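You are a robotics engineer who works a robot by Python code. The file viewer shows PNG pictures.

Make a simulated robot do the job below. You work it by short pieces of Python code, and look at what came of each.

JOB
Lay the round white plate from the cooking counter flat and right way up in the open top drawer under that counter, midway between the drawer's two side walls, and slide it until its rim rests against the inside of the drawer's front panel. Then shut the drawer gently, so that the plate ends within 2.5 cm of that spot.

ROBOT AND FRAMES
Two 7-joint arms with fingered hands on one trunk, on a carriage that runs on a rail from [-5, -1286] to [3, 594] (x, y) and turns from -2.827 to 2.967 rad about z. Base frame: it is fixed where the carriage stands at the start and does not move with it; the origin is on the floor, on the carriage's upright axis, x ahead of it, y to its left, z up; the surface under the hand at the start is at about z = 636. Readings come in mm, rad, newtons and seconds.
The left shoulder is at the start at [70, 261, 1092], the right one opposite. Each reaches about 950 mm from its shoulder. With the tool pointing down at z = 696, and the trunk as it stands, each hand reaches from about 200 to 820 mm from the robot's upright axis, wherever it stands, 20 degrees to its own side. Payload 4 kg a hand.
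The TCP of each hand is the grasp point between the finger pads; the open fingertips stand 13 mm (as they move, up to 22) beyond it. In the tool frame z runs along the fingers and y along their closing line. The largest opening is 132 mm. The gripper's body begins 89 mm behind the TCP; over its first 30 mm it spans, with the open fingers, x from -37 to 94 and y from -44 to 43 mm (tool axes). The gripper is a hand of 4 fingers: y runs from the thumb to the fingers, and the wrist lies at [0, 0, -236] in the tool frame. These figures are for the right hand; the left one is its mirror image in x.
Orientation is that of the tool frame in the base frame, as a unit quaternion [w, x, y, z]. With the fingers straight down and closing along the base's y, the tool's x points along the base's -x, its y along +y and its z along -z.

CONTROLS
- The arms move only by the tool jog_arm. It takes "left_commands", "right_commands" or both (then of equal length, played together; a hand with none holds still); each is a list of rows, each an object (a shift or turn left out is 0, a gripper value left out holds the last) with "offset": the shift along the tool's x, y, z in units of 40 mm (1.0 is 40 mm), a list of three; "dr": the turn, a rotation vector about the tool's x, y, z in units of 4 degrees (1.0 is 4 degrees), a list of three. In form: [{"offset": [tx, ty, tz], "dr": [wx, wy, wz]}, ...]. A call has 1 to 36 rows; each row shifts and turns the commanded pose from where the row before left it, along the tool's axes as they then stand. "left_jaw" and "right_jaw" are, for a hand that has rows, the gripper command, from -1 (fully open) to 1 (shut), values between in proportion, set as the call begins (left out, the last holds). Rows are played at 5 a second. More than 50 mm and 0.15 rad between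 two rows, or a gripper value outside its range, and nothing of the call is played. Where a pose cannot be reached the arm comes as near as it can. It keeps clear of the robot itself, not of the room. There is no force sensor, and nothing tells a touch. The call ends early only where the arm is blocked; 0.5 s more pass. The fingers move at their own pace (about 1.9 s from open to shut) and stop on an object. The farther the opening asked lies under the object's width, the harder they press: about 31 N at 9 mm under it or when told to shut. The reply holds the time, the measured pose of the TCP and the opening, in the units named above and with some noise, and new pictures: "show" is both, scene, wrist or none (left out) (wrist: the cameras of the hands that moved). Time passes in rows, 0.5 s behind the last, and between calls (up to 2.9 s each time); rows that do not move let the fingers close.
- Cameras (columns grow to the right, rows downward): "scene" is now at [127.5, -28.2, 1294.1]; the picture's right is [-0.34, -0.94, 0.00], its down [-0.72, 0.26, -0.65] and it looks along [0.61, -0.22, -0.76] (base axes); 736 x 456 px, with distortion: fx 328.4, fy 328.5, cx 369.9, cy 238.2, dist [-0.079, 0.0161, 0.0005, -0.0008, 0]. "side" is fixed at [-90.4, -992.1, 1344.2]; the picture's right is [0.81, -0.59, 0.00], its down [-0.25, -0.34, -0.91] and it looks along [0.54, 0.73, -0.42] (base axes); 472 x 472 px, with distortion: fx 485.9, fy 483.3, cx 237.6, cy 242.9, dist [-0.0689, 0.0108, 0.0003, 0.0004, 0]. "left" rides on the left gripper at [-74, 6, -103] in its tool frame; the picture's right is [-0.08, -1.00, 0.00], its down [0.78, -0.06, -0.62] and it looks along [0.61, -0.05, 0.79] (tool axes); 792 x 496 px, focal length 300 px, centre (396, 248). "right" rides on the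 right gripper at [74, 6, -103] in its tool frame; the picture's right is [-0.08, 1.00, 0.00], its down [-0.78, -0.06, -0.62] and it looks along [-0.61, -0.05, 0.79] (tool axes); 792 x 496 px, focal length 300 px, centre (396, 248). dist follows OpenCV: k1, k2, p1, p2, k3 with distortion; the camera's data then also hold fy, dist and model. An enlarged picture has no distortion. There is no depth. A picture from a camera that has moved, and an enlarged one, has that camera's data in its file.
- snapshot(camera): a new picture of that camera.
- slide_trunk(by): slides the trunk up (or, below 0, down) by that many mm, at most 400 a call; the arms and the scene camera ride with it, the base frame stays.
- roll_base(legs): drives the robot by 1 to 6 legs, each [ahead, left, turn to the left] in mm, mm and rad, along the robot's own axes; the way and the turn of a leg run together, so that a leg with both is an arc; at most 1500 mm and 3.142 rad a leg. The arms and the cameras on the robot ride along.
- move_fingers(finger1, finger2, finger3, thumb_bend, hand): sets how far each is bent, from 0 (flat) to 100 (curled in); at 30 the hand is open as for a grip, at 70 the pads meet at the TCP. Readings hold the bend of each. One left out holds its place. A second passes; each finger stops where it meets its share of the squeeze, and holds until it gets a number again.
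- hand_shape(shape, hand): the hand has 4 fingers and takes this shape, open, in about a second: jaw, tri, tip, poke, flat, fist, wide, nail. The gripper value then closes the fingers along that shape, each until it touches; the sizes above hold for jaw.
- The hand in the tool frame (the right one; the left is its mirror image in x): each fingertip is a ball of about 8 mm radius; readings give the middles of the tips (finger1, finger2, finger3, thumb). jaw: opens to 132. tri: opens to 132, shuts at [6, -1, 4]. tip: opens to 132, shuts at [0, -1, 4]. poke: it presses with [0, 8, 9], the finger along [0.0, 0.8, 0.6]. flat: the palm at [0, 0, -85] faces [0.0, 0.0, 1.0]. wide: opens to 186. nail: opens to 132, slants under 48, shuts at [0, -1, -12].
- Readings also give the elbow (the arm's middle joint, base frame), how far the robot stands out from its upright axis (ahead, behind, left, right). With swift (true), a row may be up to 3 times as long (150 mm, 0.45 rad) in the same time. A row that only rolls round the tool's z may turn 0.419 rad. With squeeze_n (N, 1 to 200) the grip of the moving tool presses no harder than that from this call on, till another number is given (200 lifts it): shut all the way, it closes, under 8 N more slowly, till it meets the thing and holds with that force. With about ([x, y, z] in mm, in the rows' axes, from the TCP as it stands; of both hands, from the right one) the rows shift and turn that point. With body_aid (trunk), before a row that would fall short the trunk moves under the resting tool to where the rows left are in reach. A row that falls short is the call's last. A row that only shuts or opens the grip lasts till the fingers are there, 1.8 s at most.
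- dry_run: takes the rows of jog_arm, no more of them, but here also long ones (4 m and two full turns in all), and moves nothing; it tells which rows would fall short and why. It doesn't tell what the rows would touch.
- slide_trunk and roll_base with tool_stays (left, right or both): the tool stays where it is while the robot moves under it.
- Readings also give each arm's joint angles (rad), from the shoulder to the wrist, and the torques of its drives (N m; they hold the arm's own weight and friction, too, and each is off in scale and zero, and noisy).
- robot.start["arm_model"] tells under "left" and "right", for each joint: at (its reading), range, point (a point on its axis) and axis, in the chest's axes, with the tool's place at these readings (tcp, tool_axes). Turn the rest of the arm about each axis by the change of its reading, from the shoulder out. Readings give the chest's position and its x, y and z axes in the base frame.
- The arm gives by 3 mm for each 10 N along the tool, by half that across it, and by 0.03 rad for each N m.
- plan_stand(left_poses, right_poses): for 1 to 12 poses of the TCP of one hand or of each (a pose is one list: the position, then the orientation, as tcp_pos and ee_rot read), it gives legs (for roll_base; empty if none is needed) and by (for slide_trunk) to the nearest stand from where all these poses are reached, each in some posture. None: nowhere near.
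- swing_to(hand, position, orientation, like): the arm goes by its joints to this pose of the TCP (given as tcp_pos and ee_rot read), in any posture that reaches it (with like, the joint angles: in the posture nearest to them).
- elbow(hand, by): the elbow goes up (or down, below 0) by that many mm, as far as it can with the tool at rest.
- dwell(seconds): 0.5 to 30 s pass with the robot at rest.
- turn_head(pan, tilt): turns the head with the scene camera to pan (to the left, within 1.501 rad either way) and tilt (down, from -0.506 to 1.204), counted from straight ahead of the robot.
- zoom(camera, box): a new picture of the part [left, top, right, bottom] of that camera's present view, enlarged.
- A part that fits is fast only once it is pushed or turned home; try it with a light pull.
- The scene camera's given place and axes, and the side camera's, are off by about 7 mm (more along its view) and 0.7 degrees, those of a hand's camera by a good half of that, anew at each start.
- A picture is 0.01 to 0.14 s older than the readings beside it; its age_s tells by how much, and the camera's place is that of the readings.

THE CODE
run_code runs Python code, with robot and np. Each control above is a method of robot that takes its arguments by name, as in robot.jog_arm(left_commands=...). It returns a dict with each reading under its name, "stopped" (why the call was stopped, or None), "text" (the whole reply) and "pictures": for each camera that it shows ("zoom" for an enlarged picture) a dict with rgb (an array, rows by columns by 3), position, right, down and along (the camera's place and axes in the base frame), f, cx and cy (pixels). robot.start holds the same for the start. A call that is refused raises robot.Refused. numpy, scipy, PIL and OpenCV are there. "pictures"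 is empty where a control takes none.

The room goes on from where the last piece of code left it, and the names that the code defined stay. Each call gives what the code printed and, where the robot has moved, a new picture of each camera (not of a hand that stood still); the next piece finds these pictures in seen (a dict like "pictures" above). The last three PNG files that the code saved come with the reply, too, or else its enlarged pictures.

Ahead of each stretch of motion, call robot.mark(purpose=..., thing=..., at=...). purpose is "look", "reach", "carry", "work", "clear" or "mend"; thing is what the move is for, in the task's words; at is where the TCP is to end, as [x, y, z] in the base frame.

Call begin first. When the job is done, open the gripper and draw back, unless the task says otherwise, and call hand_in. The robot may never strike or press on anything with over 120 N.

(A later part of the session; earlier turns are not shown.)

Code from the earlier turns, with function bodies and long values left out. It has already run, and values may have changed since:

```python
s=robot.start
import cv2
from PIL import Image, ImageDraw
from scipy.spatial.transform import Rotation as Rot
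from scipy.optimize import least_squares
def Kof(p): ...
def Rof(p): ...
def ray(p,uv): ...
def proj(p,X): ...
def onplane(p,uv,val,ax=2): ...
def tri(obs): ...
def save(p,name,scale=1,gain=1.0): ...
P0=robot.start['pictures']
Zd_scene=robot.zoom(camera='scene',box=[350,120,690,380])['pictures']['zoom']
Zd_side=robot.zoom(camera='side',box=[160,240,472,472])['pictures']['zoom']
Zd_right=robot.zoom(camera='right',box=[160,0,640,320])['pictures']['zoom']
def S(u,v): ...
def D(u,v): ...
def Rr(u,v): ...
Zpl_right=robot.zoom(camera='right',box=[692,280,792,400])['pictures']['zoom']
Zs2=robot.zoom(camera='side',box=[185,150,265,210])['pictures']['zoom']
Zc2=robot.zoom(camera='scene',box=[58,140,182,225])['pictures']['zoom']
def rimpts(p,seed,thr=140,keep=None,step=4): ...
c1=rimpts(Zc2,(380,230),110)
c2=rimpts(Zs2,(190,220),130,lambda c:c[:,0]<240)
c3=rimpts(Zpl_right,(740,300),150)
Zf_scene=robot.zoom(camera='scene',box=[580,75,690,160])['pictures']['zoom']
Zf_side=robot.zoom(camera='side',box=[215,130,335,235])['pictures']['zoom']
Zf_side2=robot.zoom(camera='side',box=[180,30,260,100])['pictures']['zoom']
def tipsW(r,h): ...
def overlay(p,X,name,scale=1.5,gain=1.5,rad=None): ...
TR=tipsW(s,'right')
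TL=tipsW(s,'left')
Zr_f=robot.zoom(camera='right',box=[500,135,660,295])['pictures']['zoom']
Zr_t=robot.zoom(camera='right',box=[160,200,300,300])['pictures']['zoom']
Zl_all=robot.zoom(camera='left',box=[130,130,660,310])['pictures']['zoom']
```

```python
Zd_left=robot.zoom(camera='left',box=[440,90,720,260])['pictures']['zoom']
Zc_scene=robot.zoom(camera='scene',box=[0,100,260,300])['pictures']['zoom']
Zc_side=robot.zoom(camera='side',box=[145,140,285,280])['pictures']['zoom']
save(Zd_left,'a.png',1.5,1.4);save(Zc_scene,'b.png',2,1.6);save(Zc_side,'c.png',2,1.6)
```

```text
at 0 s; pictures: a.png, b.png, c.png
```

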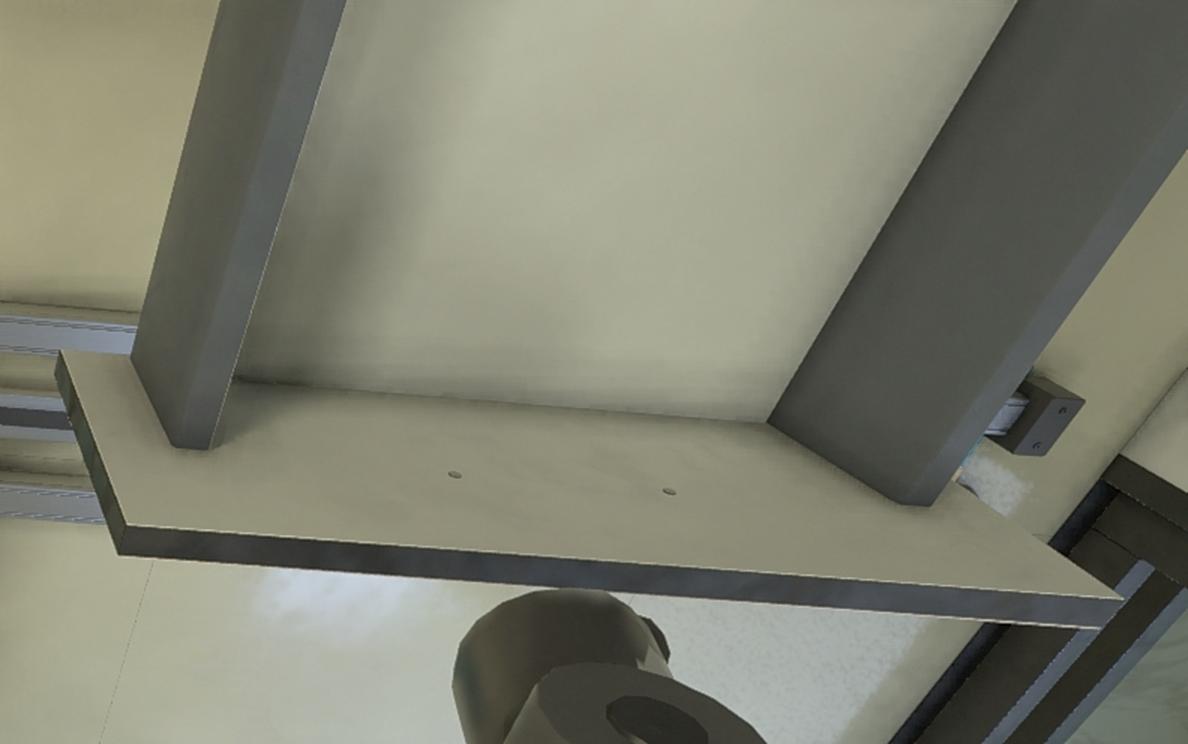

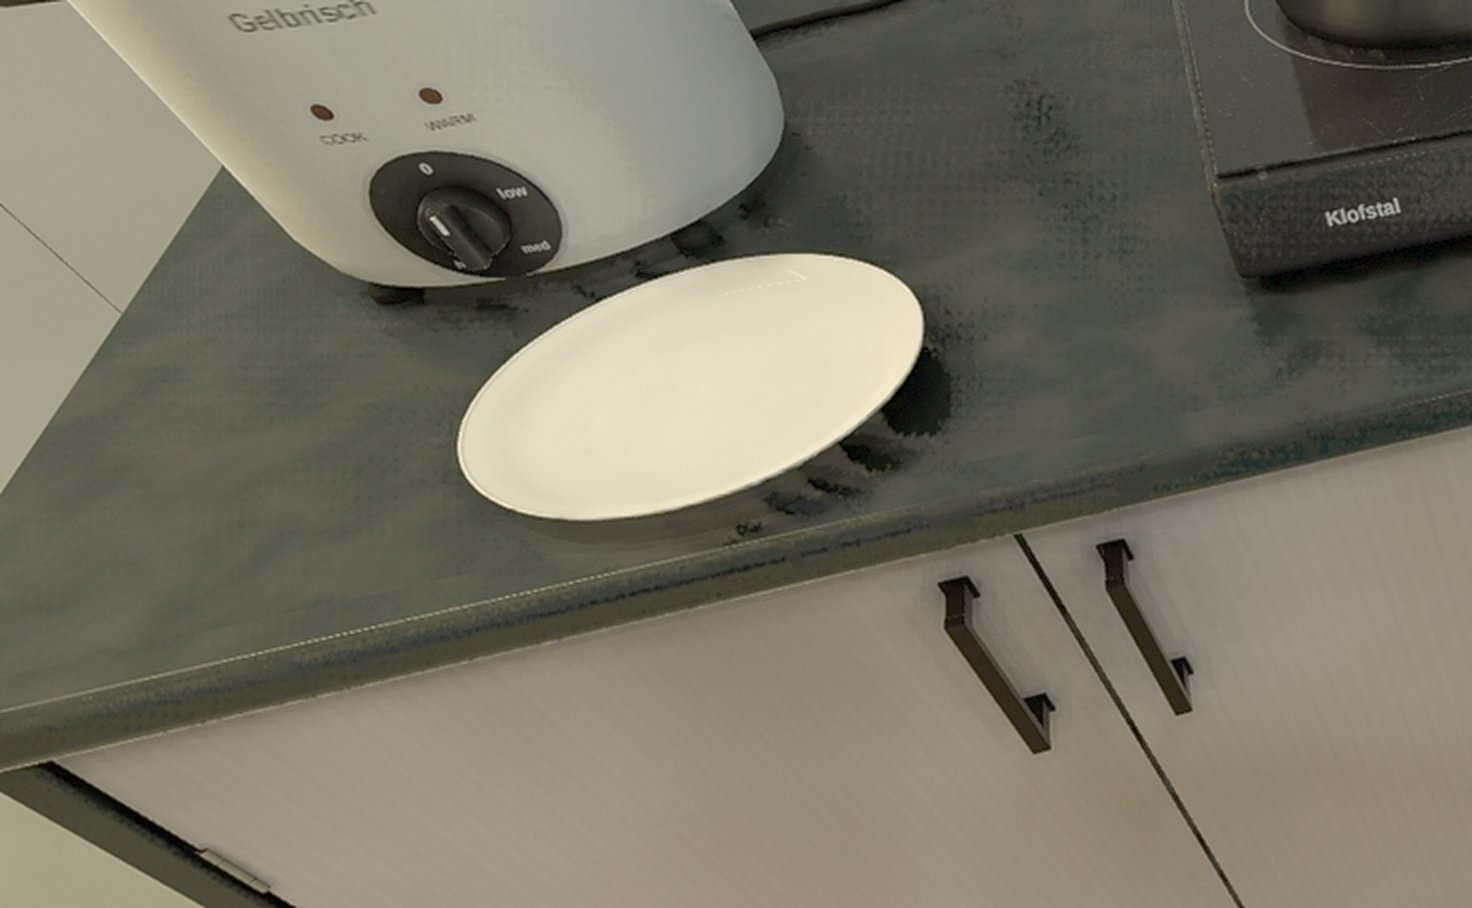

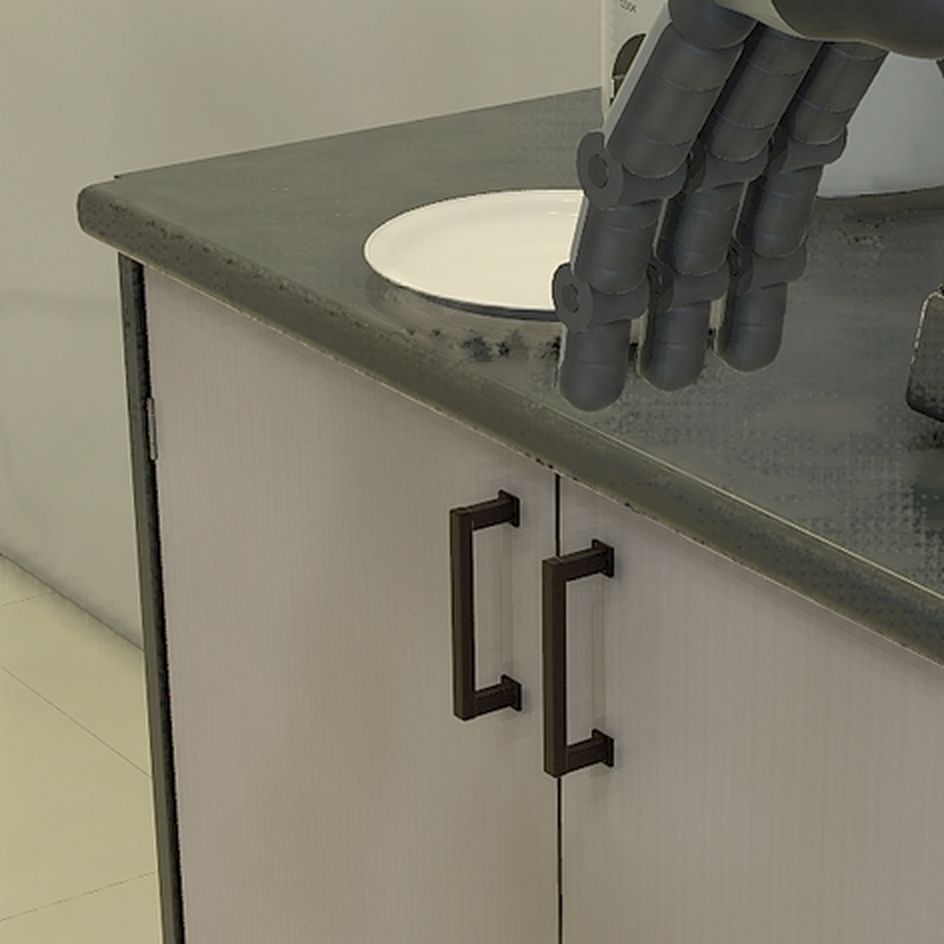

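```python
CAM=['scene','side','right','left']
def fix(p,e):
    q=dict(p);R=Rof(p)
    q['position']=np.array(p['position'])+R.T@e[:3]
    Rn=Rot.from_rotvec(e[3:]).as_matrix()@R
    q['right'],q['down'],q['along']=Rn
    return q
def px(u,v,sc): return ((u+.5)/sc-.5,(v+.5)/sc-.5)
names=dict(yaw=0,xo=302,th=16,yc=-492,hw=249,zt=805,zb=600,wi=188,wo=204,zw=730,zf=636,xb=750,
  px=810,py=290,pz=860,pr=100,hx=670,hy1=200,hy2=140,hz1=760,hz2=630,sx=801,sy=-390,zc=841,
  dhx=269,dhw=63,dhz=735,lx=900,ly=400,lz=950)
def W(m,x,y,zz):
    c,sn=np.cos(m['yaw']),np.sin(m['yaw'])
    return np.array([300+c*(x-300)-sn*(y+492),-492+sn*(x-300)+c*(y+492),zz])
OBS=[]
def ob(cam,p,uv,sc,fn,sig=1.5): OBS.append((cam,p,px(*uv,sc),fn,sig))
F={
'TOL':lambda m:W(m,m['xo'],m['yc']+m['hw'],m['zt']),'TIL':lambda m:W(m,m['xo']+m['th'],m['yc']+m['hw'],m['zt']),
'TOR':lambda m:W(m,m['xo'],m['yc']-m['hw'],m['zt']),'TIR':lambda m:W(m,m['xo']+m['th'],m['yc']-m['hw'],m['zt']),
'BOL':lambda m:W(m,m['xo'],m['yc']+m['hw'],m['zb']),'BIL':lambda m:W(m,m['xo']+m['th'],m['yc']+m['hw'],m['zb']),
'FBL':lambda m:W(m,m['xb'],m['yc']+m['wi'],m['zf']),'FBR':lambda m:W(m,m['xb'],m['yc']-m['wi'],m['zf']),
'FFR':lambda m:W(m,m['xo']+m['th'],m['yc']-m['wi'],m['zf']),
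'WBL':lambda m:W(m,m['xb'],m['yc']+m['wi'],m['zw']),'WBR':lambda m:W(m,m['xb'],m['yc']-m['wi'],m['zw']),
'WFLi':lambda m:W(m,m['xo']+m['th'],m['yc']+m['wi'],m['zw']),'WFLo':lambda m:W(m,m['xo']+m['th'],m['yc']+m['wo'],m['zw']),
'WFRi':lambda m:W(m,m['xo']+m['th'],m['yc']-m['wi'],m['zw']),'WFRo':lambda m:W(m,m['xo']+m['th'],m['yc']-m['wo'],m['zw']),
'HL':lambda m:W(m,m['dhx'],m['yc']+m['dhw'],m['dhz']),'HR':lambda m:W(m,m['dhx'],m['yc']-m['dhw'],m['dhz']),
'ST':lambda m:np.array([m['sx'],m['sy'],m['zc']]),
'h11':lambda m:W(m,m['hx'],m['hy1'],m['hz1']),'h12':lambda m:W(m,m['hx'],m['hy1'],m['hz2']),
'h21':lambda m:W(m,m['hx'],m['hy2'],m['hz1']),'h22':lambda m:W(m,m['hx'],m['hy2'],m['hz2']),
'LED':lambda m:np.array([m['lx'],m['ly'],m['lz']]),
}
for k,uv in dict(TOL=(371,519),TIL=(359,498),TOR=(915,317),TIR=(897,302),BOL=(323,626),BIL=(313,609),FBR=(446,168),WBL=(191,175),WBR=(476,107),HL=(584,517),HR=(719,467),ST=(256,41)).items(): ob('scene',Zd_scene,uv,1.5,F[k])
for k,uv in dict(TOL=(47,392),TIL=(64,386),TOR=(611,896),TIR=(633,877),BOL=(59,622),FBL=(553,433),WBL=(553,338),HL=(155,649),HR=(283,772),ST=(684,231)).items(): ob('side',Zd_side,uv,2,F[k])
for k,uv in dict(TOL=(1110,72),TIL=(1098,113),TOR=(80,159),TIR=(97,197),BOL=(940,56),FBL=(773,593),FBR=(454,610),WBL=(808,651),WBR=(425,672),HL=(695,17),HR=(457,39)).items(): ob('right',Zd_right,uv,1.5,F[k])
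ob('right',P0['right'],(462,339),1,F['ST'],2.5)
for k,uv in dict(TOL=(119,555),TIL=(127,525),TOR=(1102,629),TIR=(1124,600),BIL=(60,350),FFR=(767,422),WFLi=(209,449),WFLo=(172,446),WFRi=(896,503),WFRo=(932,506)).items(): ob('left',Zd_left,uv,1.5,F[k])
# door handles: front-right edge, top and bottom
for k,uv in dict(h11=(963,623),h12=(1050,749),h21=(1124,584),h22=(1192,711)).items(): ob('scene',Zc_scene,uv,2,F[k],2)
for k,uv in dict(h11=(459,514),h12=(464,720),h21=(552,565),h22=(554,777)).items(): ob('side',Zc_side,uv,2,F[k],2)
ob('scene',Zc_scene,(322,112),2,F['LED']);ob('side',Zf_side,(183,114),2,F['LED'])
def nom(r,h):
    R=Rot.from_quat(np.roll(r[h+'_ee_rot'],-1)).as_matrix();sg=1 if h=='right' else -1
    return np.array(r[h+'_tcp_pos'])+np.array([[23*sg,74,5],[0,74,5],[-23*sg,74,5],[0,-75.5,4.3]])@R.T
TR=nom(s,'right');TL=nom(s,'left')
K=lambda X:(lambda m:X)
for i,uv in enumerate([(503,513),(378,438),(262,369),(1022,272)]): ob('scene',Zf_scene,uv,1.5,K(TR[i]),1.2)
for i,uv in enumerate([(143,578),(235,556),(326,534),(760,782)]): ob('side',Zf_side,uv,2,K(TR[i]),1.2)
for i,uv in zip((2,1,0,3),[(172,685),(272,677),(368,670),(725,753)]): ob('side',Zf_side2,uv,2,K(TL[i]),1.5)
for i,uv in enumerate([(585,178),(512,411),(452,598)]): ob('right',Zr_f,uv,1.5,K(TR[i]),1.0)
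ob('right',Zr_t,(585,345),1.5,K(TR[3]),1.0)
for i,uv in enumerate([(230,342),(281,500),(322,628),(1313,578)]): ob('left',Zl_all,uv,2,K(TL[i]),1.0)
RIMS=[('scene',Zc2,c1[::12]),('side',Zs2,c2[::6]),('right',Zpl_right,c3[::8])]
keys=list(names)
def resid(a):
    E={c:a[6*i:6*i+6] for i,c in enumerate(CAM)}
    m=dict(zip(keys,a[24:]));r=[]
    for c in CAM:
        k=1 if c in('scene','side') else .55
        r+=list(E[c][:3]/(np.array([4,4,7])*k))+list(E[c][3:]/(0.008*k))
    for c,p,uv,fn,sig in OBS:
        q=fix(p,E[c]);X=fn(m);v=ray(q,uv);d=X-q['position']
        e=d-v*(d@v);r+=list(e/sig)
    for c,p,cc in RIMS:
        q=fix(p,E[c]);X=onplane(q,cc,m['pz'])
        r+=list((np.hypot(X[:,0]-m['px'],X[:,1]-m['py'])-m['pr'])/3)
    r.append((m['zf']-636)/5)
    return np.array(r)
a0=np.r_[np.zeros(24),[names[k] for k in keys]]
sol=least_squares(resid,a0,x_scale=np.r_[np.tile([1,1,1,.001,.001,.001],4),[.001]+[1]*(len(keys)-1)],loss='soft_l1')
E={c:sol.x[6*i:6*i+6] for i,c in enumerate(CAM)};M=dict(zip(keys,sol.x[24:]))
for c in CAM: print(c,E[c][:3],np.degrees(E[c][3:]))
print({k:round(v,4 if k=='yaw' else 1) for k,v in M.items()})
for c,p,uv,fn,sig in OBS:
    q=fix(p,E[c]);X=fn(M);e=np.linalg.norm(np.cross(X-q['position'],ray(q,uv)))
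    if e>1.5: print(c,X,round(e,1))
```

```text
scene [ 1.623 -7.487  4.267] [-0.489 -0.665 -0.618]
side [ 0.364 -4.436 -2.084] [-0.066 -0.463 -0.193]
right [ 2.373 -2.324 -4.983] [ 0.128 -0.126 -0.209]
left [ 0.619 -1.148  0.847] [ 0.042 -0.055  0.03 ]
{'yaw': np.float64(-0.0067), 'xo': np.float64(302.1), 'th': np.float64(16.0), 'yc': np.float64(-495.0), 'hw': np.float64(246.8), 'zt': np.float64(814.2), 'zb': np.float64(614.4), 'wi': np.float64(184.2), 'wo': np.float64(207.5), 'zw': np.float64(728.8), 'zf': np.float64(632.4), 'xb': np.float64(758.3), 'px': np.float64(813.6), 'py': np.float64(267.9), 'pz': np.float64(872.8), 'pr': np.float64(99.6), 'hx': np.float64(687.4), 'hy1': np.float64(188.1), 'hy2': np.float64(112.2), 'hz1': np.float64(785.2), 'hz2': np.float64(678.6), 'sx': np.float64(795.7), 'sy': np.float64(-397.2), 'zc': np.float64(852.7), 'dhx': np.float64(269.6), 'dhw': np.float64(62.7), 'dhz': np.float64(743.6), 'lx': np.float64(946.8), 'ly': np.float64(394.0), 'lz': np.float64(964.2)}
scene [ 757.057 -682.329  632.429] 6.1
scene [ 757.057 -682.329  728.8  ] 3.2
scene [ 270.049 -432.112  743.611] 3.4
side [ 303.713 -248.23   814.208] 2.1
side [ 759.521 -313.844  632.429] 5.6
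side [ 759.521 -313.844  728.8  ] 3.4
side [ 270.049 -432.112  743.611] 1.8
side [ 269.21  -557.525  743.611] 3.7
right [ 759.521 -313.844  632.429] 10.5
right [ 757.057 -682.329  632.429] 11.0
right [ 759.521 -313.844  728.8  ] 3.2
right [ 757.057 -682.329  728.8  ] 3.8
left [ 316.84  -679.385  632.429] 5.7
left [ 319.304 -310.9    728.8  ] 2.0
left [ 316.84  -679.385  728.8  ] 3.9
left [ 316.684 -702.611  728.8  ] 1.8
at 0 s; pictures: none, as the robot has not moved
```

```python
names['wf']=170;names['xbf']=758
F2={'FBL':lambda m:W(m,m['xbf'],m['yc']+m['wf'],m['zf']),'FBR':lambda m:W(m,m['xbf'],m['yc']-m['wf'],m['zf']),
'FFR':lambda m:W(m,m['xo']+m['th'],m['yc']-m['wf'],m['zf'])}
for i,o in enumerate(OBS):
    for k in F2:
        if o[3] is F[k]: OBS[i]=(o[0],o[1],o[2],F2[k],o[4])
F.update(F2)
keys=list(names)
a0=np.r_[np.zeros(24),[names[k] for k in keys]]
sol=least_squares(resid,a0,x_scale=np.r_[np.tile([1,1,1,.001,.001,.001],4),[.001]+[1]*(len(keys)-1)],loss='soft_l1')
E={c:sol.x[6*i:6*i+6] for i,c in enumerate(CAM)};M={k:float(v) for k,v in zip(keys,sol.x[24:])}
for c in CAM: print(c,E[c][:3],np.degrees(E[c][3:]))
print({k:round(v,4 if k=='yaw' else 1) for k,v in M.items()})
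for c,p,uv,fn,sig in OBS:
    q=fix(p,E[c]);X=fn(M);e=np.linalg.norm(np.cross(X-q['position'],ray(q,uv)))
    if e>1.5: print(c,X,round(e,1))
qs=fix(Zc_scene,E['scene']);qd=fix(Zc_side,E['side']);qr=fix(Zpl_right,E['right'])
for zz in(848,852,856):
    print(zz,'seam scene',onplane(qs,[px(0,712,2),px(600,576,2),px(860,520,2)],zz).round(0).tolist(),'side',onplane(qd,[px(118,177,2),px(620,437,2),px(940,594,2)],zz).round(0).tolist(),'right',onplane(qr,[px(420,114,1.5),px(1180,77,1.5)],zz).round(0).tolist())
print('cooker foot',onplane(qs,[px(700,250,2),px(395,303,2)],852))
print('hob corner',onplane(qs,[px(1245,277,2)],860))
```

```text
scene [ 1.525 -7.387  3.614] [-0.457 -0.631 -0.59 ]
side [-0.313 -4.756 -3.984] [-0.025 -0.513 -0.141]
right [ 2.388 -2.343 -4.947] [ 0.126 -0.097 -0.191]
left [ 0.713 -1.204  0.743] [ 0.043 -0.025  0.043]
{'yaw': -0.0064, 'xo': 302.1, 'th': 16.1, 'yc': -495.5, 'hw': 247.2, 'zt': 813.4, 'zb': 613.1, 'wi': 186.7, 'wo': 207.5, 'zw': 728.9, 'zf': 637.5, 'xb': 756.5, 'px': 815.7, 'py': 270.2, 'pz': 871.2, 'pr': 99.9, 'hx': 689.2, 'hy1': 189.7, 'hy2': 113.6, 'hz1': 783.4, 'hz2': 676.3, 'sx': 797.2, 'sy': -397.2, 'zc': 851.7, 'dhx': 269.6, 'dhw': 62.8, 'dhz': 742.6, 'lx': 949.8, 'ly': 397.0, 'lz': 962.7, 'wf': 172.9, 'xbf': 756.7}
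scene [ 270.014 -432.429  742.633] 3.4
side [ 303.631 -248.251  813.422] 2.1
side [ 270.014 -432.429  742.633] 1.9
side [ 269.212 -558.086  742.633] 3.7
848 seam scene [[711.0, 528.0, 848.0], [711.0, 311.0, 848.0], [708.0, 205.0, 848.0]] side [[734.0, 584.0, 848.0], [713.0, 86.0, 848.0], [709.0, -130.0, 848.0]] right [[709.0, -36.0, 848.0], [710.0, 173.0, 848.0]]
852 seam scene [[706.0, 523.0, 852.0], [705.0, 308.0, 852.0], [703.0, 203.0, 852.0]] side [[728.0, 571.0, 852.0], [706.0, 78.0, 852.0], [702.0, -136.0, 852.0]] right [[704.0, -41.0, 852.0], [705.0, 166.0, 852.0]]
856 seam scene [[701.0, 518.0, 856.0], [700.0, 305.0, 856.0], [698.0, 201.0, 856.0]] side [[721.0, 559.0, 856.0], [700.0, 69.0, 856.0], [696.0, -143.0, 856.0]] right [[699.0, -46.0, 856.0], [700.0, 159.0, 856.0]]
cooker foot [[968.958 298.064 852.   ]
 [971.721 445.133 852.   ]]
hob corner [821.753  13.986 860.   ]
at 0 s; pictures: none, as the robot has not moved
```

```python
def Rq(q): return Rot.from_quat(np.roll(np.array(q,float),-1)).as_matrix()
def qR(R):
    q=np.roll(Rot.from_matrix(R).as_quat(),1); return q if q[0]>=0 else -q
q=fix(Zf_side,E['side']);T=np.array(s['right_tcp_pos']);RR=Rq(s['right_ee_rot'])
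def totool(uv,xt):
    X=onplane(q,px(*uv,2),T[0]-xt,0);return (RR.T@(X-T)).round(1)
print('f PIP',totool((147,337),34),'DIP',totool((115,487),33),'tip',totool((143,578),23),'MCP',totool((283,145),23))
print('t PIP',totool((652,478),12),'DIP',totool((707,673),11),'tip',totool((760,782),0),'MCP',totool((610,195),0))
qs0=fix(P0['scene'],E['scene']);qd0=fix(P0['side'],E['side']);qr0=fix(P0['right'],E['right']);ql0=fix(P0['left'],E['left'])
print('pan handle end',tri([(qs0,(170,64)),(qr0,(782,466))]))
print('cooker knob',onplane(qs,px(460,225,2),935,0))
Zh=robot.zoom(camera='side',box=[190,0,400,180])['pictures']['zoom']
Zt=robot.zoom(camera='side',box=[0,0,300,300])['pictures']['zoom']
save(Zh,'a.png',2,1.6);save(Zt,'b.png',2,1.6)
```

```text
f PIP [ 33.9  56.1 -49.3] DIP [ 33.   67.9 -17.1] tip [23.  72.6  4.7] MCP [ 22.8  30.4 -88.1]
t PIP [ 11.9 -56.  -47. ] DIP [ 11.  -70.7 -16.6] tip [  0.  -74.    4.7] MCP [ -0.2 -29.7 -87.7]
pan handle end (array([ 908.165,  101.92 , 1047.258]), array([0.7, 0.7]))
cooker knob [935.    373.712 905.762]
at 0 s; pictures: a.png, b.png
```

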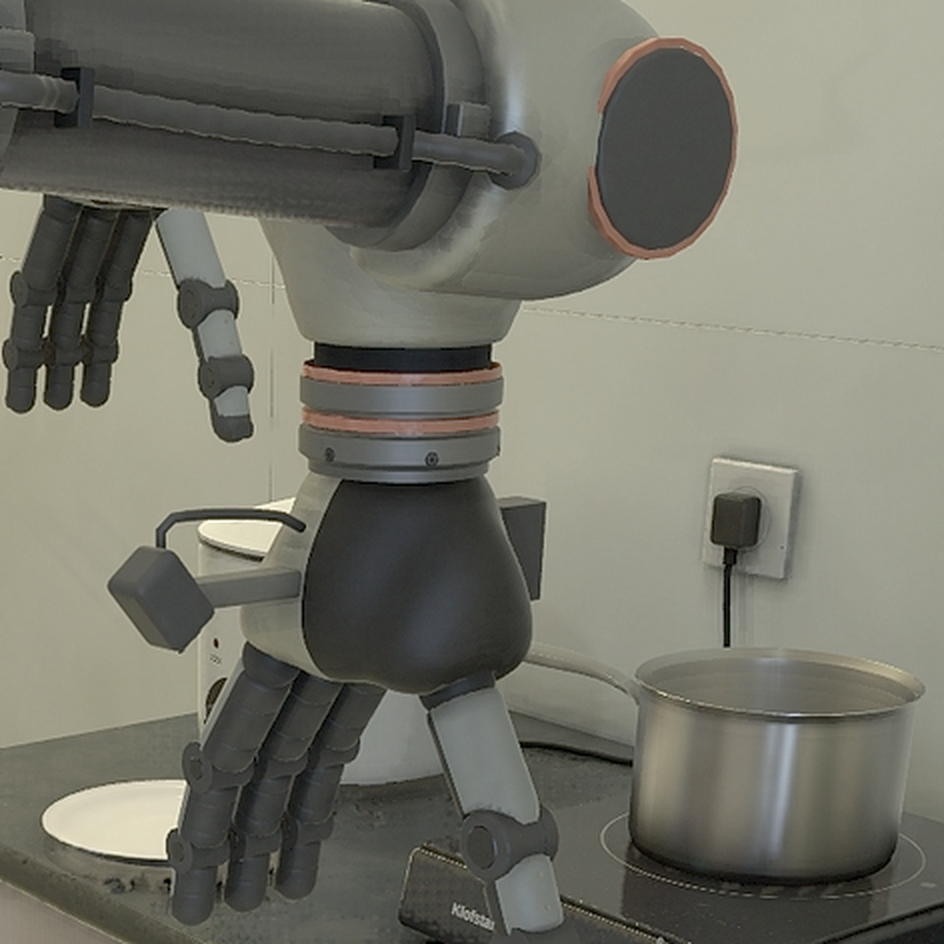

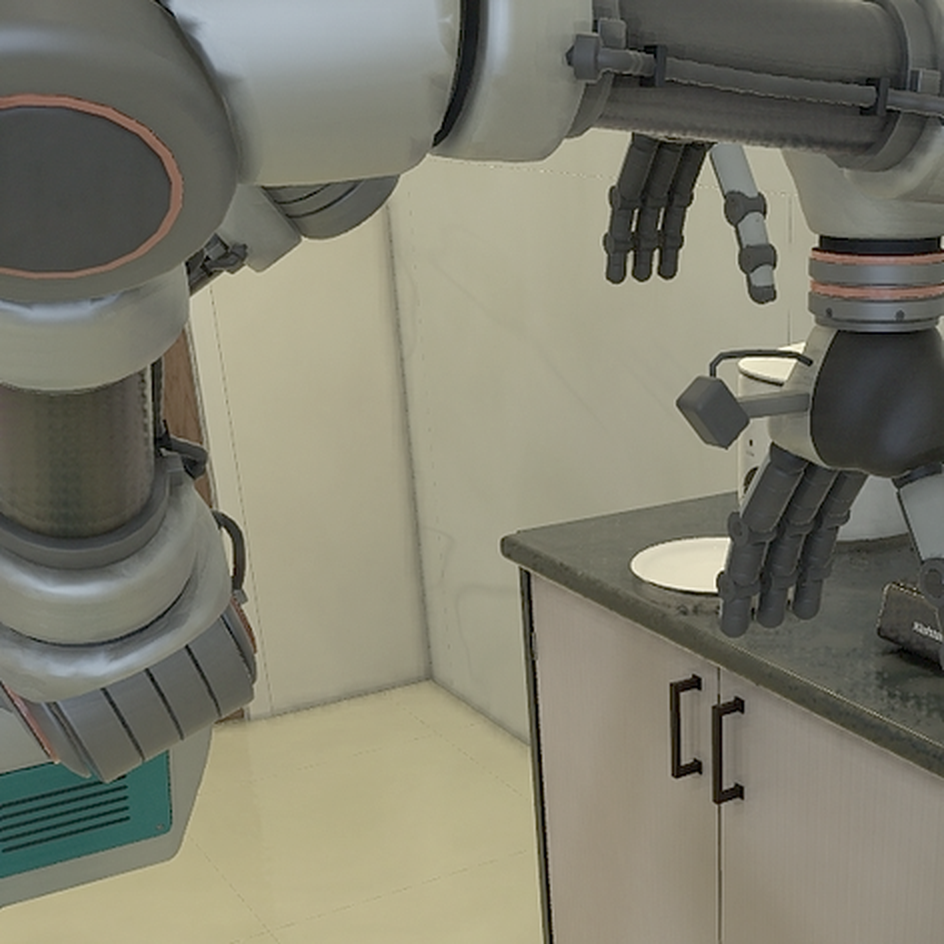

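```python
AM=s['arm_model']
def fk(h,qq,full=False):
    m=AM[h];R=np.eye(3);t=np.zeros(3);P=[];A=[]
    for i in range(7):
        p=np.array(m['point'][i]);a=np.array(m['axis'][i]);a=a/np.linalg.norm(a)
        P.append(R@p+t);A.append(R@a)
        Ri=Rot.from_rotvec(a*(qq[i]-m['at'][i])).as_matrix()
        t=R@(p-Ri@p)+t;R=R@Ri
    tcp=R@np.array(m['tcp'])+t;Rt=R@np.array(m['tool_axes']).T
    return (tcp,Rt,np.array(P),np.array(A)) if full else (tcp,Rt)
for h in('left','right'):
    for j4 in(0.035,0.2,0.3,0.4,0.5,0.6,0.8):
        qq=np.array(AM[h]['at']);qq[3]=j4
        _,_,P,_=fk(h,qq,True);print(h,j4,np.linalg.norm(P[5]-P[1]).round(1),end='; ')
    print()
print(fk('left',np.zeros(7),True))
print(fk('right',np.zeros(7),True))
print('cooker handle',tri([(qs0,(120,68)),(fix(Zh,E['side']),px(510,545,2))]))
Za=robot.zoom(camera='scene',box=[90,10,350,170])['pictures']['zoom']
Zb=robot.zoom(camera='right',box=[640,380,792,496])['pictures']['zoom']
save(Za,'a.png',1.5,1.6);save(Zb,'b.png',1.5,1.6)
```

```text
left 0.035 705.9; left 0.2 702.9; left 0.3 698.8; left 0.4 692.9; left 0.5 685.3; left 0.6 676.0; left 0.8 652.5; 
right 0.035 706.0; right 0.2 703.8; right 0.3 700.1; right 0.4 694.7; right 0.5 687.5; right 0.6 678.7; right 0.8 656.0; 
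(array([  69.983,  325.892, -939.356]), array([[ 0.,  1., -0.],
       [ 1., -0.,  0.],
       [ 0., -0., -1.]]), array([[  70.   ,  187.9  ,    0.   ],
       [  70.   ,  261.   ,    0.   ],
       [  69.981,  261.006, -111.8  ],
       [ 101.331,  261.055, -372.62 ],
       [  69.984,  261.049, -478.269],
       [  69.943,  325.852, -702.956],
       [  69.949,  325.855, -757.956]]), array([[ 0., -1.,  0.],
       [ 1.,  0., -0.],
       [ 0., -0.,  1.],
       [ 0., -1., -0.],
       [ 0., -0.,  1.],
       [-0., -1., -0.],
       [ 0., -0.,  1.]]))
(array([  69.903, -325.905, -939.234]), array([[ 0.,  1., -0.],
       [ 1., -0., -0.],
       [-0., -0., -1.]]), array([[  70.   , -188.   ,    0.   ],
       [  70.   , -261.1  ,    0.   ],
       [  70.043, -261.129, -111.743],
       [ 101.337, -261.1  , -372.54 ],
       [  69.946, -261.112, -478.253],
       [  69.969, -325.915, -702.934],
       [  69.978, -325.929, -757.934]]), array([[ 0., -1.,  0.],
       [-1.,  0.,  0.],
       [ 0.,  0., -1.],
       [ 0., -1.,  0.],
       [-0., -0., -1.],
       [-0., -1.,  0.],
       [-0., -0., -1.]]))
cooker handle (array([1119.606,  249.34 , 1017.734]), array([27.3, 27.3]))
at 0 s; pictures: a.png, b.png
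```

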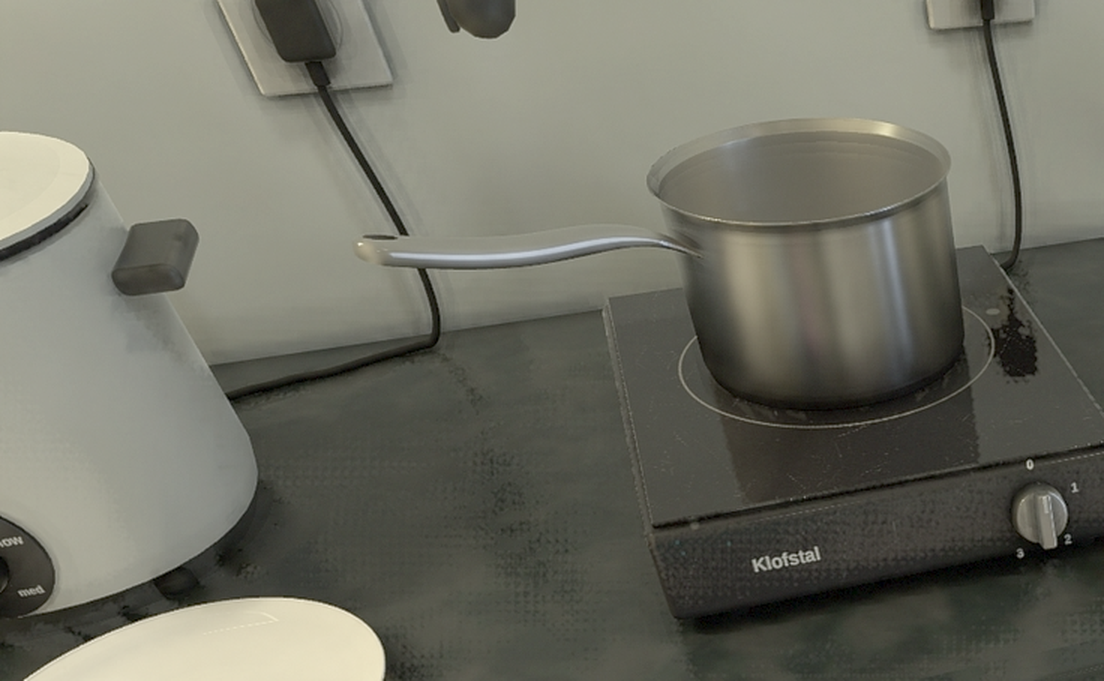

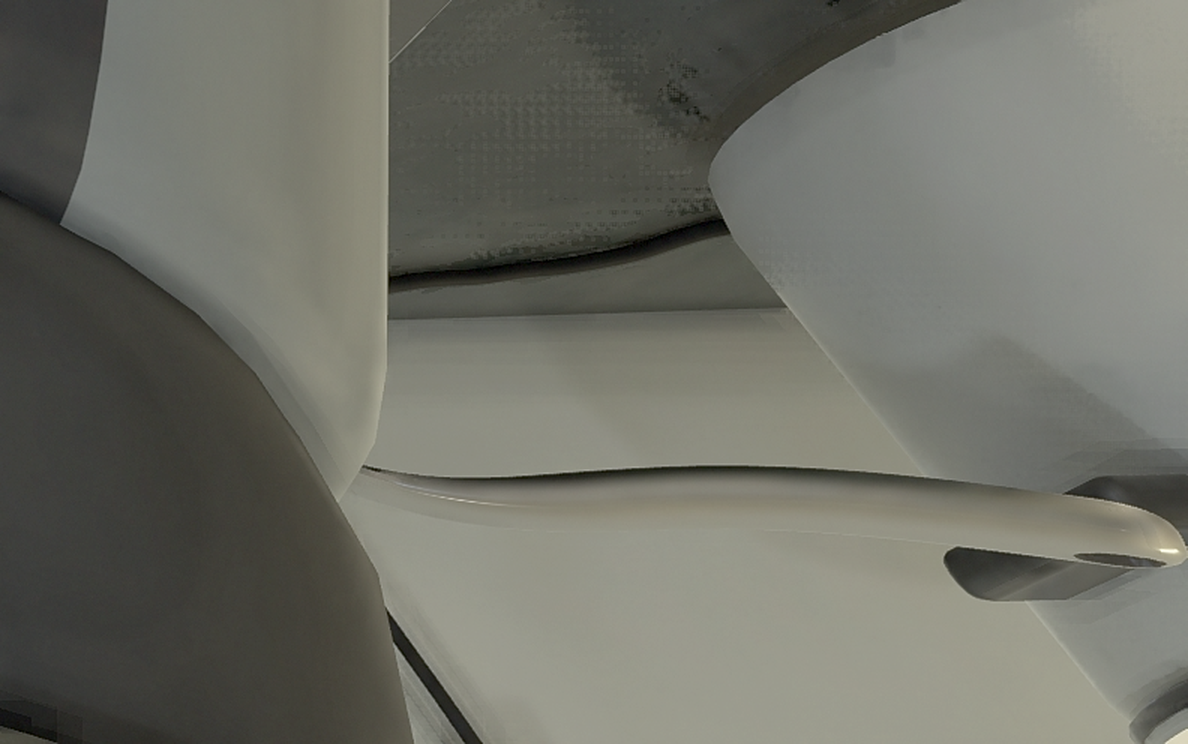

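```python
from scipy.spatial.transform import Slerp
from scipy.interpolate import PchipInterpolator
def grasp_R(h,tilt=20,pitch=2,yaw=0):
    sg=1 if h=='left' else -1
    R0=np.array([[-sg,0,0],[0,sg,0],[0,0,-1.]]).T
    return Rot.from_euler('z',yaw,degrees=True).as_matrix()@Rot.from_euler('y',-pitch,degrees=True).as_matrix()@Rot.from_euler('x',-sg*tilt,degrees=True).as_matrix()@R0
print(grasp_R('left'),grasp_R('right'))
TIP=np.array([0,24.5,11.5])
def tcp_for(R,tip,t=None): return np.array(tip,float)-R@(TIP if t is None else t)
def rows_from(p0,R0,poses):
    rows=[];p,R=np.array(p0,float),R0
    for pn,Rn in poses:
        rows.append({'offset':(R.T@(pn-p)/40).tolist(),'dr':(np.degrees(Rot.from_matrix(R.T@Rn).as_rotvec())/4).tolist()})
        p,R=np.array(pn,float),Rn
    return rows
def ease(n,a=0.3):
    t=np.linspace(0,1,401);v=np.minimum(1,np.minimum(t,1-t)/a);v=np.sin(v*np.pi/2)**1.0
    c=np.cumsum(v);c=(c-c[0])/(c[-1]-c[0]);return np.interp(np.arange(1,n+1)/n,t,c)
def path(P,Rs,n,a=0.3,kn=None):
    P=np.array(P,float)
    if kn is None:
        d=np.linalg.norm(np.diff(P,axis=0),axis=1)+1e-6;kn=np.r_[0,np.cumsum(d)]/d.sum()
    u=np.clip(ease(n,a),0,1)
    pp=PchipInterpolator(kn,P)(u);rr=Slerp(kn,Rot.from_matrix(np.array(Rs)))(np.clip(u,kn[0],kn[-1])).as_matrix()
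    return list(zip(pp,rr))
def ik(h,p,R,q0,chest,wel=None):
    lo,hi=np.array(AM[h]['range']).T
    def f(qq):
        t,Rt=fk(h,qq);return np.r_[t+chest-p,200*Rot.from_matrix(Rt@R.T).as_rotvec(),0.5*(qq-q0)]
    r=least_squares(f,np.clip(q0,lo+1e-3,hi-1e-3),bounds=(lo,hi));return r.x,np.linalg.norm(r.fun[:6])
ch=np.array([0,0,1091.])
for h,sg in(('left',1),('right',-1)):
    R=grasp_R(h)
    for nm,tip in(('pick',(758,sg*104,862)),('carry',(550,sg*104,920)),('place',(550,sg*104,647)),('front',(418,sg*104,647))):
        qq,e=ik(h,tcp_for(R,tip),R,np.array([1.5,0.3,-1.5,0.8,-0.3,1.4,-0.3]),ch)
        print(h,nm,qq,round(e,2),'elbow',(fk(h,qq,True)[2][3]+ch).round(0))
Rr0=Rq(s['right_ee_rot']);pr0=np.array(s['right_tcp_pos'])
Rg=grasp_R('right')
for sgn in(1,-1):
    Rm=Rot.from_euler('z',90*sgn,degrees=True).as_matrix()@Rr0
    ps=path([pr0,(520,-350,1050),(690,-170,960)],[Rr0,Rm,Rg],30,kn=[0,.5,1])
    d=robot.dry_run(right_commands=rows_from(pr0,Rr0,ps));print(sgn,d['text'])
```

```text
[[-0.999  0.012  0.033]
 [ 0.     0.94  -0.342]
 [-0.035 -0.342 -0.939]] [[ 0.999  0.012  0.033]
 [ 0.    -0.94   0.342]
 [ 0.035 -0.342 -0.939]]
left pick [ 1.643  0.168 -1.942  0.502 -0.888  1.337 -1.332] 0.0 elbow [ 442.  295. 1107.]
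left carry [ 1.765  0.637 -1.69   1.62  -1.241  1.254 -0.632] 0.0 elbow [ 383.  457. 1149.]
left place [ 1.414  0.548 -1.952  1.465 -1.433  0.804 -0.749] 0.0 elbow [ 397.  430. 1027.]
left front [ 1.303  0.689 -1.839  1.91  -1.857  0.894 -0.302] 0.01 elbow [ 364.  475. 1002.]
right pick [ 1.643  0.168 -1.942  0.501 -0.888  1.337 -1.333] 0.0 elbow [ 442. -295. 1106.]
right carry [ 1.765  0.637 -1.69   1.62  -1.241  1.254 -0.632] 0.0 elbow [ 383. -458. 1149.]
right place [ 1.414  0.548 -1.952  1.465 -1.432  0.804 -0.749] 0.0 elbow [ 397. -430. 1028.]
right front [ 1.303  0.689 -1.84   1.91  -1.857  0.893 -0.302] 0.01 elbow [ 364. -475. 1002.]
1 right hand would fall short: row 27, 28, 29 (row 27: joint 1, 2 at its end (1 is at the shoulder); short by 13.0 mm and 0.07 rad; another posture of the arm reaches the last pose; with body_aid the robot looks for a place from which the rows are in reach)
right fingertips at the last pose, as now bent (base frame): [[715.0, -239.0, 929.0], [692.0, -239.0, 928.0], [669.0, -239.0, 928.0], [690.0, -99.0, 980.0]]
-1 right hand would fall short: row 14, 15, 16, 17, 18, 19, 20, 21, 22, 23, 24, 25, 26, 27, 28, 29 (row 14: joint 2, 7 at its end (1 is at the shoulder); short by 21.0 mm and 0.122 rad; another posture of the arm reaches the last pose; with body_aid the robot looks for a place from which the rows are in reach)
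right fingertips at the last pose, as now bent (base frame): [[714.0, -239.0, 929.0], [691.0, -239.0, 928.0], [668.0, -239.0, 928.0], [690.0, -99.0, 980.0]]
at 0 s; pictures: scene, side
```

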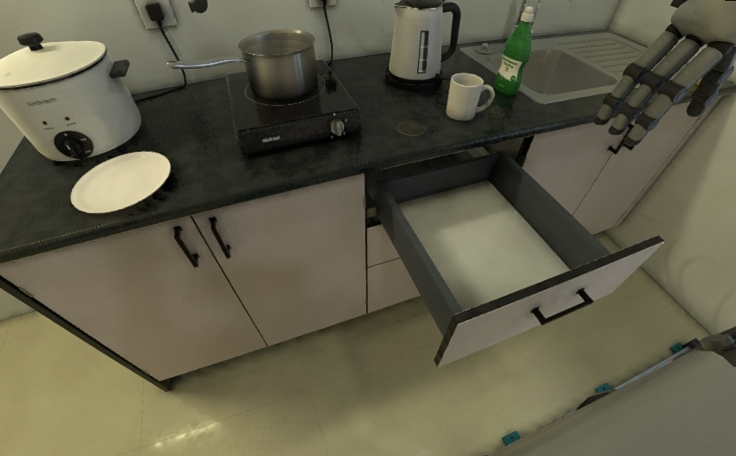

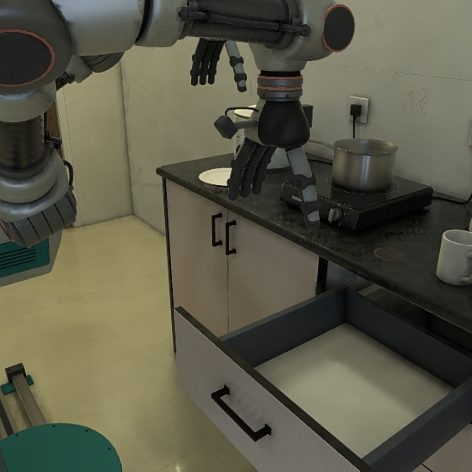

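```python
robot.mark(purpose='reach',thing='round white plate',at=[541,184,1224])
r=robot.roll_base(legs=[[0,270,0]])
print(r['text'])
```

```text
t: 2.3
left_tcp_pos: [541.9, 178.8, 1222.6]
left_ee_rot: [0.0, 0.002, 1.0, -0.002]
left_grip_width: 131.7
left_shape: jaw
left_bend: [30.0, 30.0, 30.0, 30.0]
left_fingertips: [[-22.9, 73.5, 5.0], [-0.5, 73.3, 4.9], [23.5, 74.2, 5.1], [-0.5, -75.3, 4.8]]
left_joint angles: [2.224, -0.241, -1.724, 0.433, -1.002, 2.011, -0.817]
left_joint torques: [20.18, 4.32, 3.14, -3.56, 0.73, 0.0, 0.29]
left_elbow: [354.3, 409.2, 1305.7]
right_tcp_pos: [346.4, -233.4, 1107.9]
right_ee_rot: [0.0, 0.002, 1.0, 0.0]
right_grip_width: 131.9
right_shape: jaw
right_bend: [30.0, 30.0, 30.0, 30.0]
right_fingertips: [[22.5, 73.9, 5.3], [0.0, 74.7, 4.8], [-23.1, 74.5, 5.2], [-0.1, -75.4, 3.8]]
right_joint angles: [0.316, 2.4, -0.342, 1.833, -0.794, 1.464, 1.506]
right_joint torques: [3.36, 13.76, 7.28, -5.64, 0.84, -0.01, 0.14]
right_elbow: [13.4, -253.8, 1355.7]
trunk travel left (down, up): [-569.0, 371.0]
robot x, y, heading: [0.1, 261.5, -0.01]
stands out: [641.0, 219.0, 538.0, 1762.0]
chest position: [1.5, 268.0, 1092.6]
chest axes: [[1.0, -0.0045, 0.0001], [0.0045, 1.0, -0.001], [-0.0001, 0.001, 1.0]]
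head pan, tilt: [-0.349, 0.869]
at 2 s; pictures: scene, right, left, side
```

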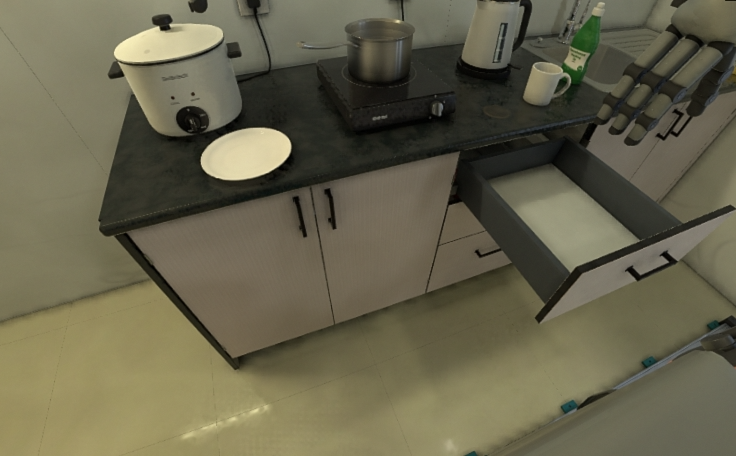

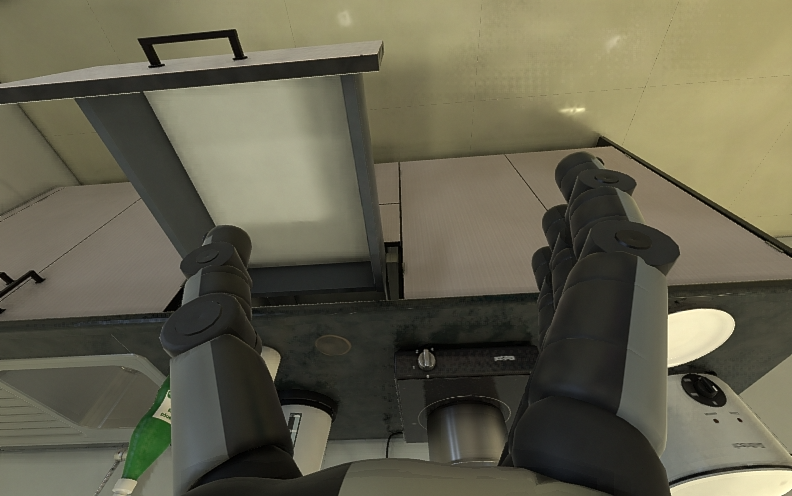

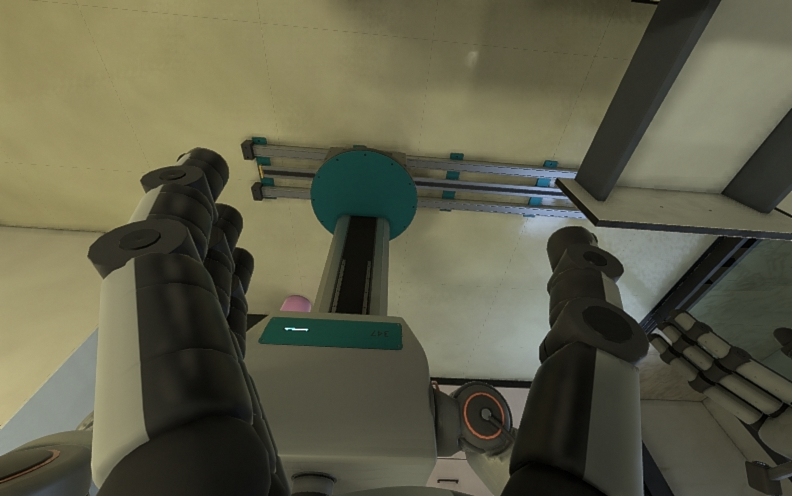

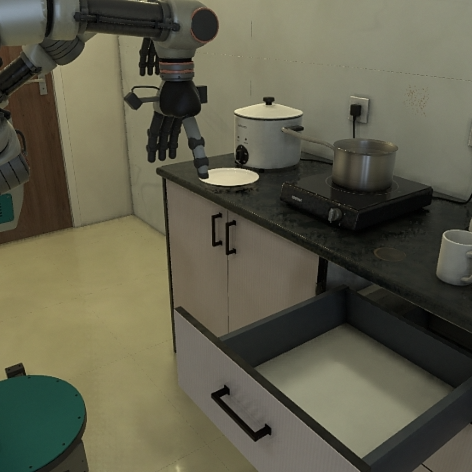

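```python
r1=r;P1=dict(seen)
print(P1['scene']['position'],P1['scene']['along'],P1['right']['position'])
Z1s=robot.zoom(camera='scene',box=[185,112,310,200])['pictures']['zoom']
Z1d=robot.zoom(camera='side',box=[190,140,270,220])['pictures']['zoom']
Z1r=robot.zoom(camera='right',box=[640,280,780,400])['pictures']['zoom']
save(Z1s,'a.png',1.5,1.2);save(Z1d,'b.png',2,1.5);save(Z1r,'c.png',1.5,1.4)
```

```text
[ 128.6  239.1 1294.2] [ 0.605 -0.224 -0.764] [ 273.6 -226.6 1210.9]
at 2 s; pictures: a.png, b.png, c.png
```

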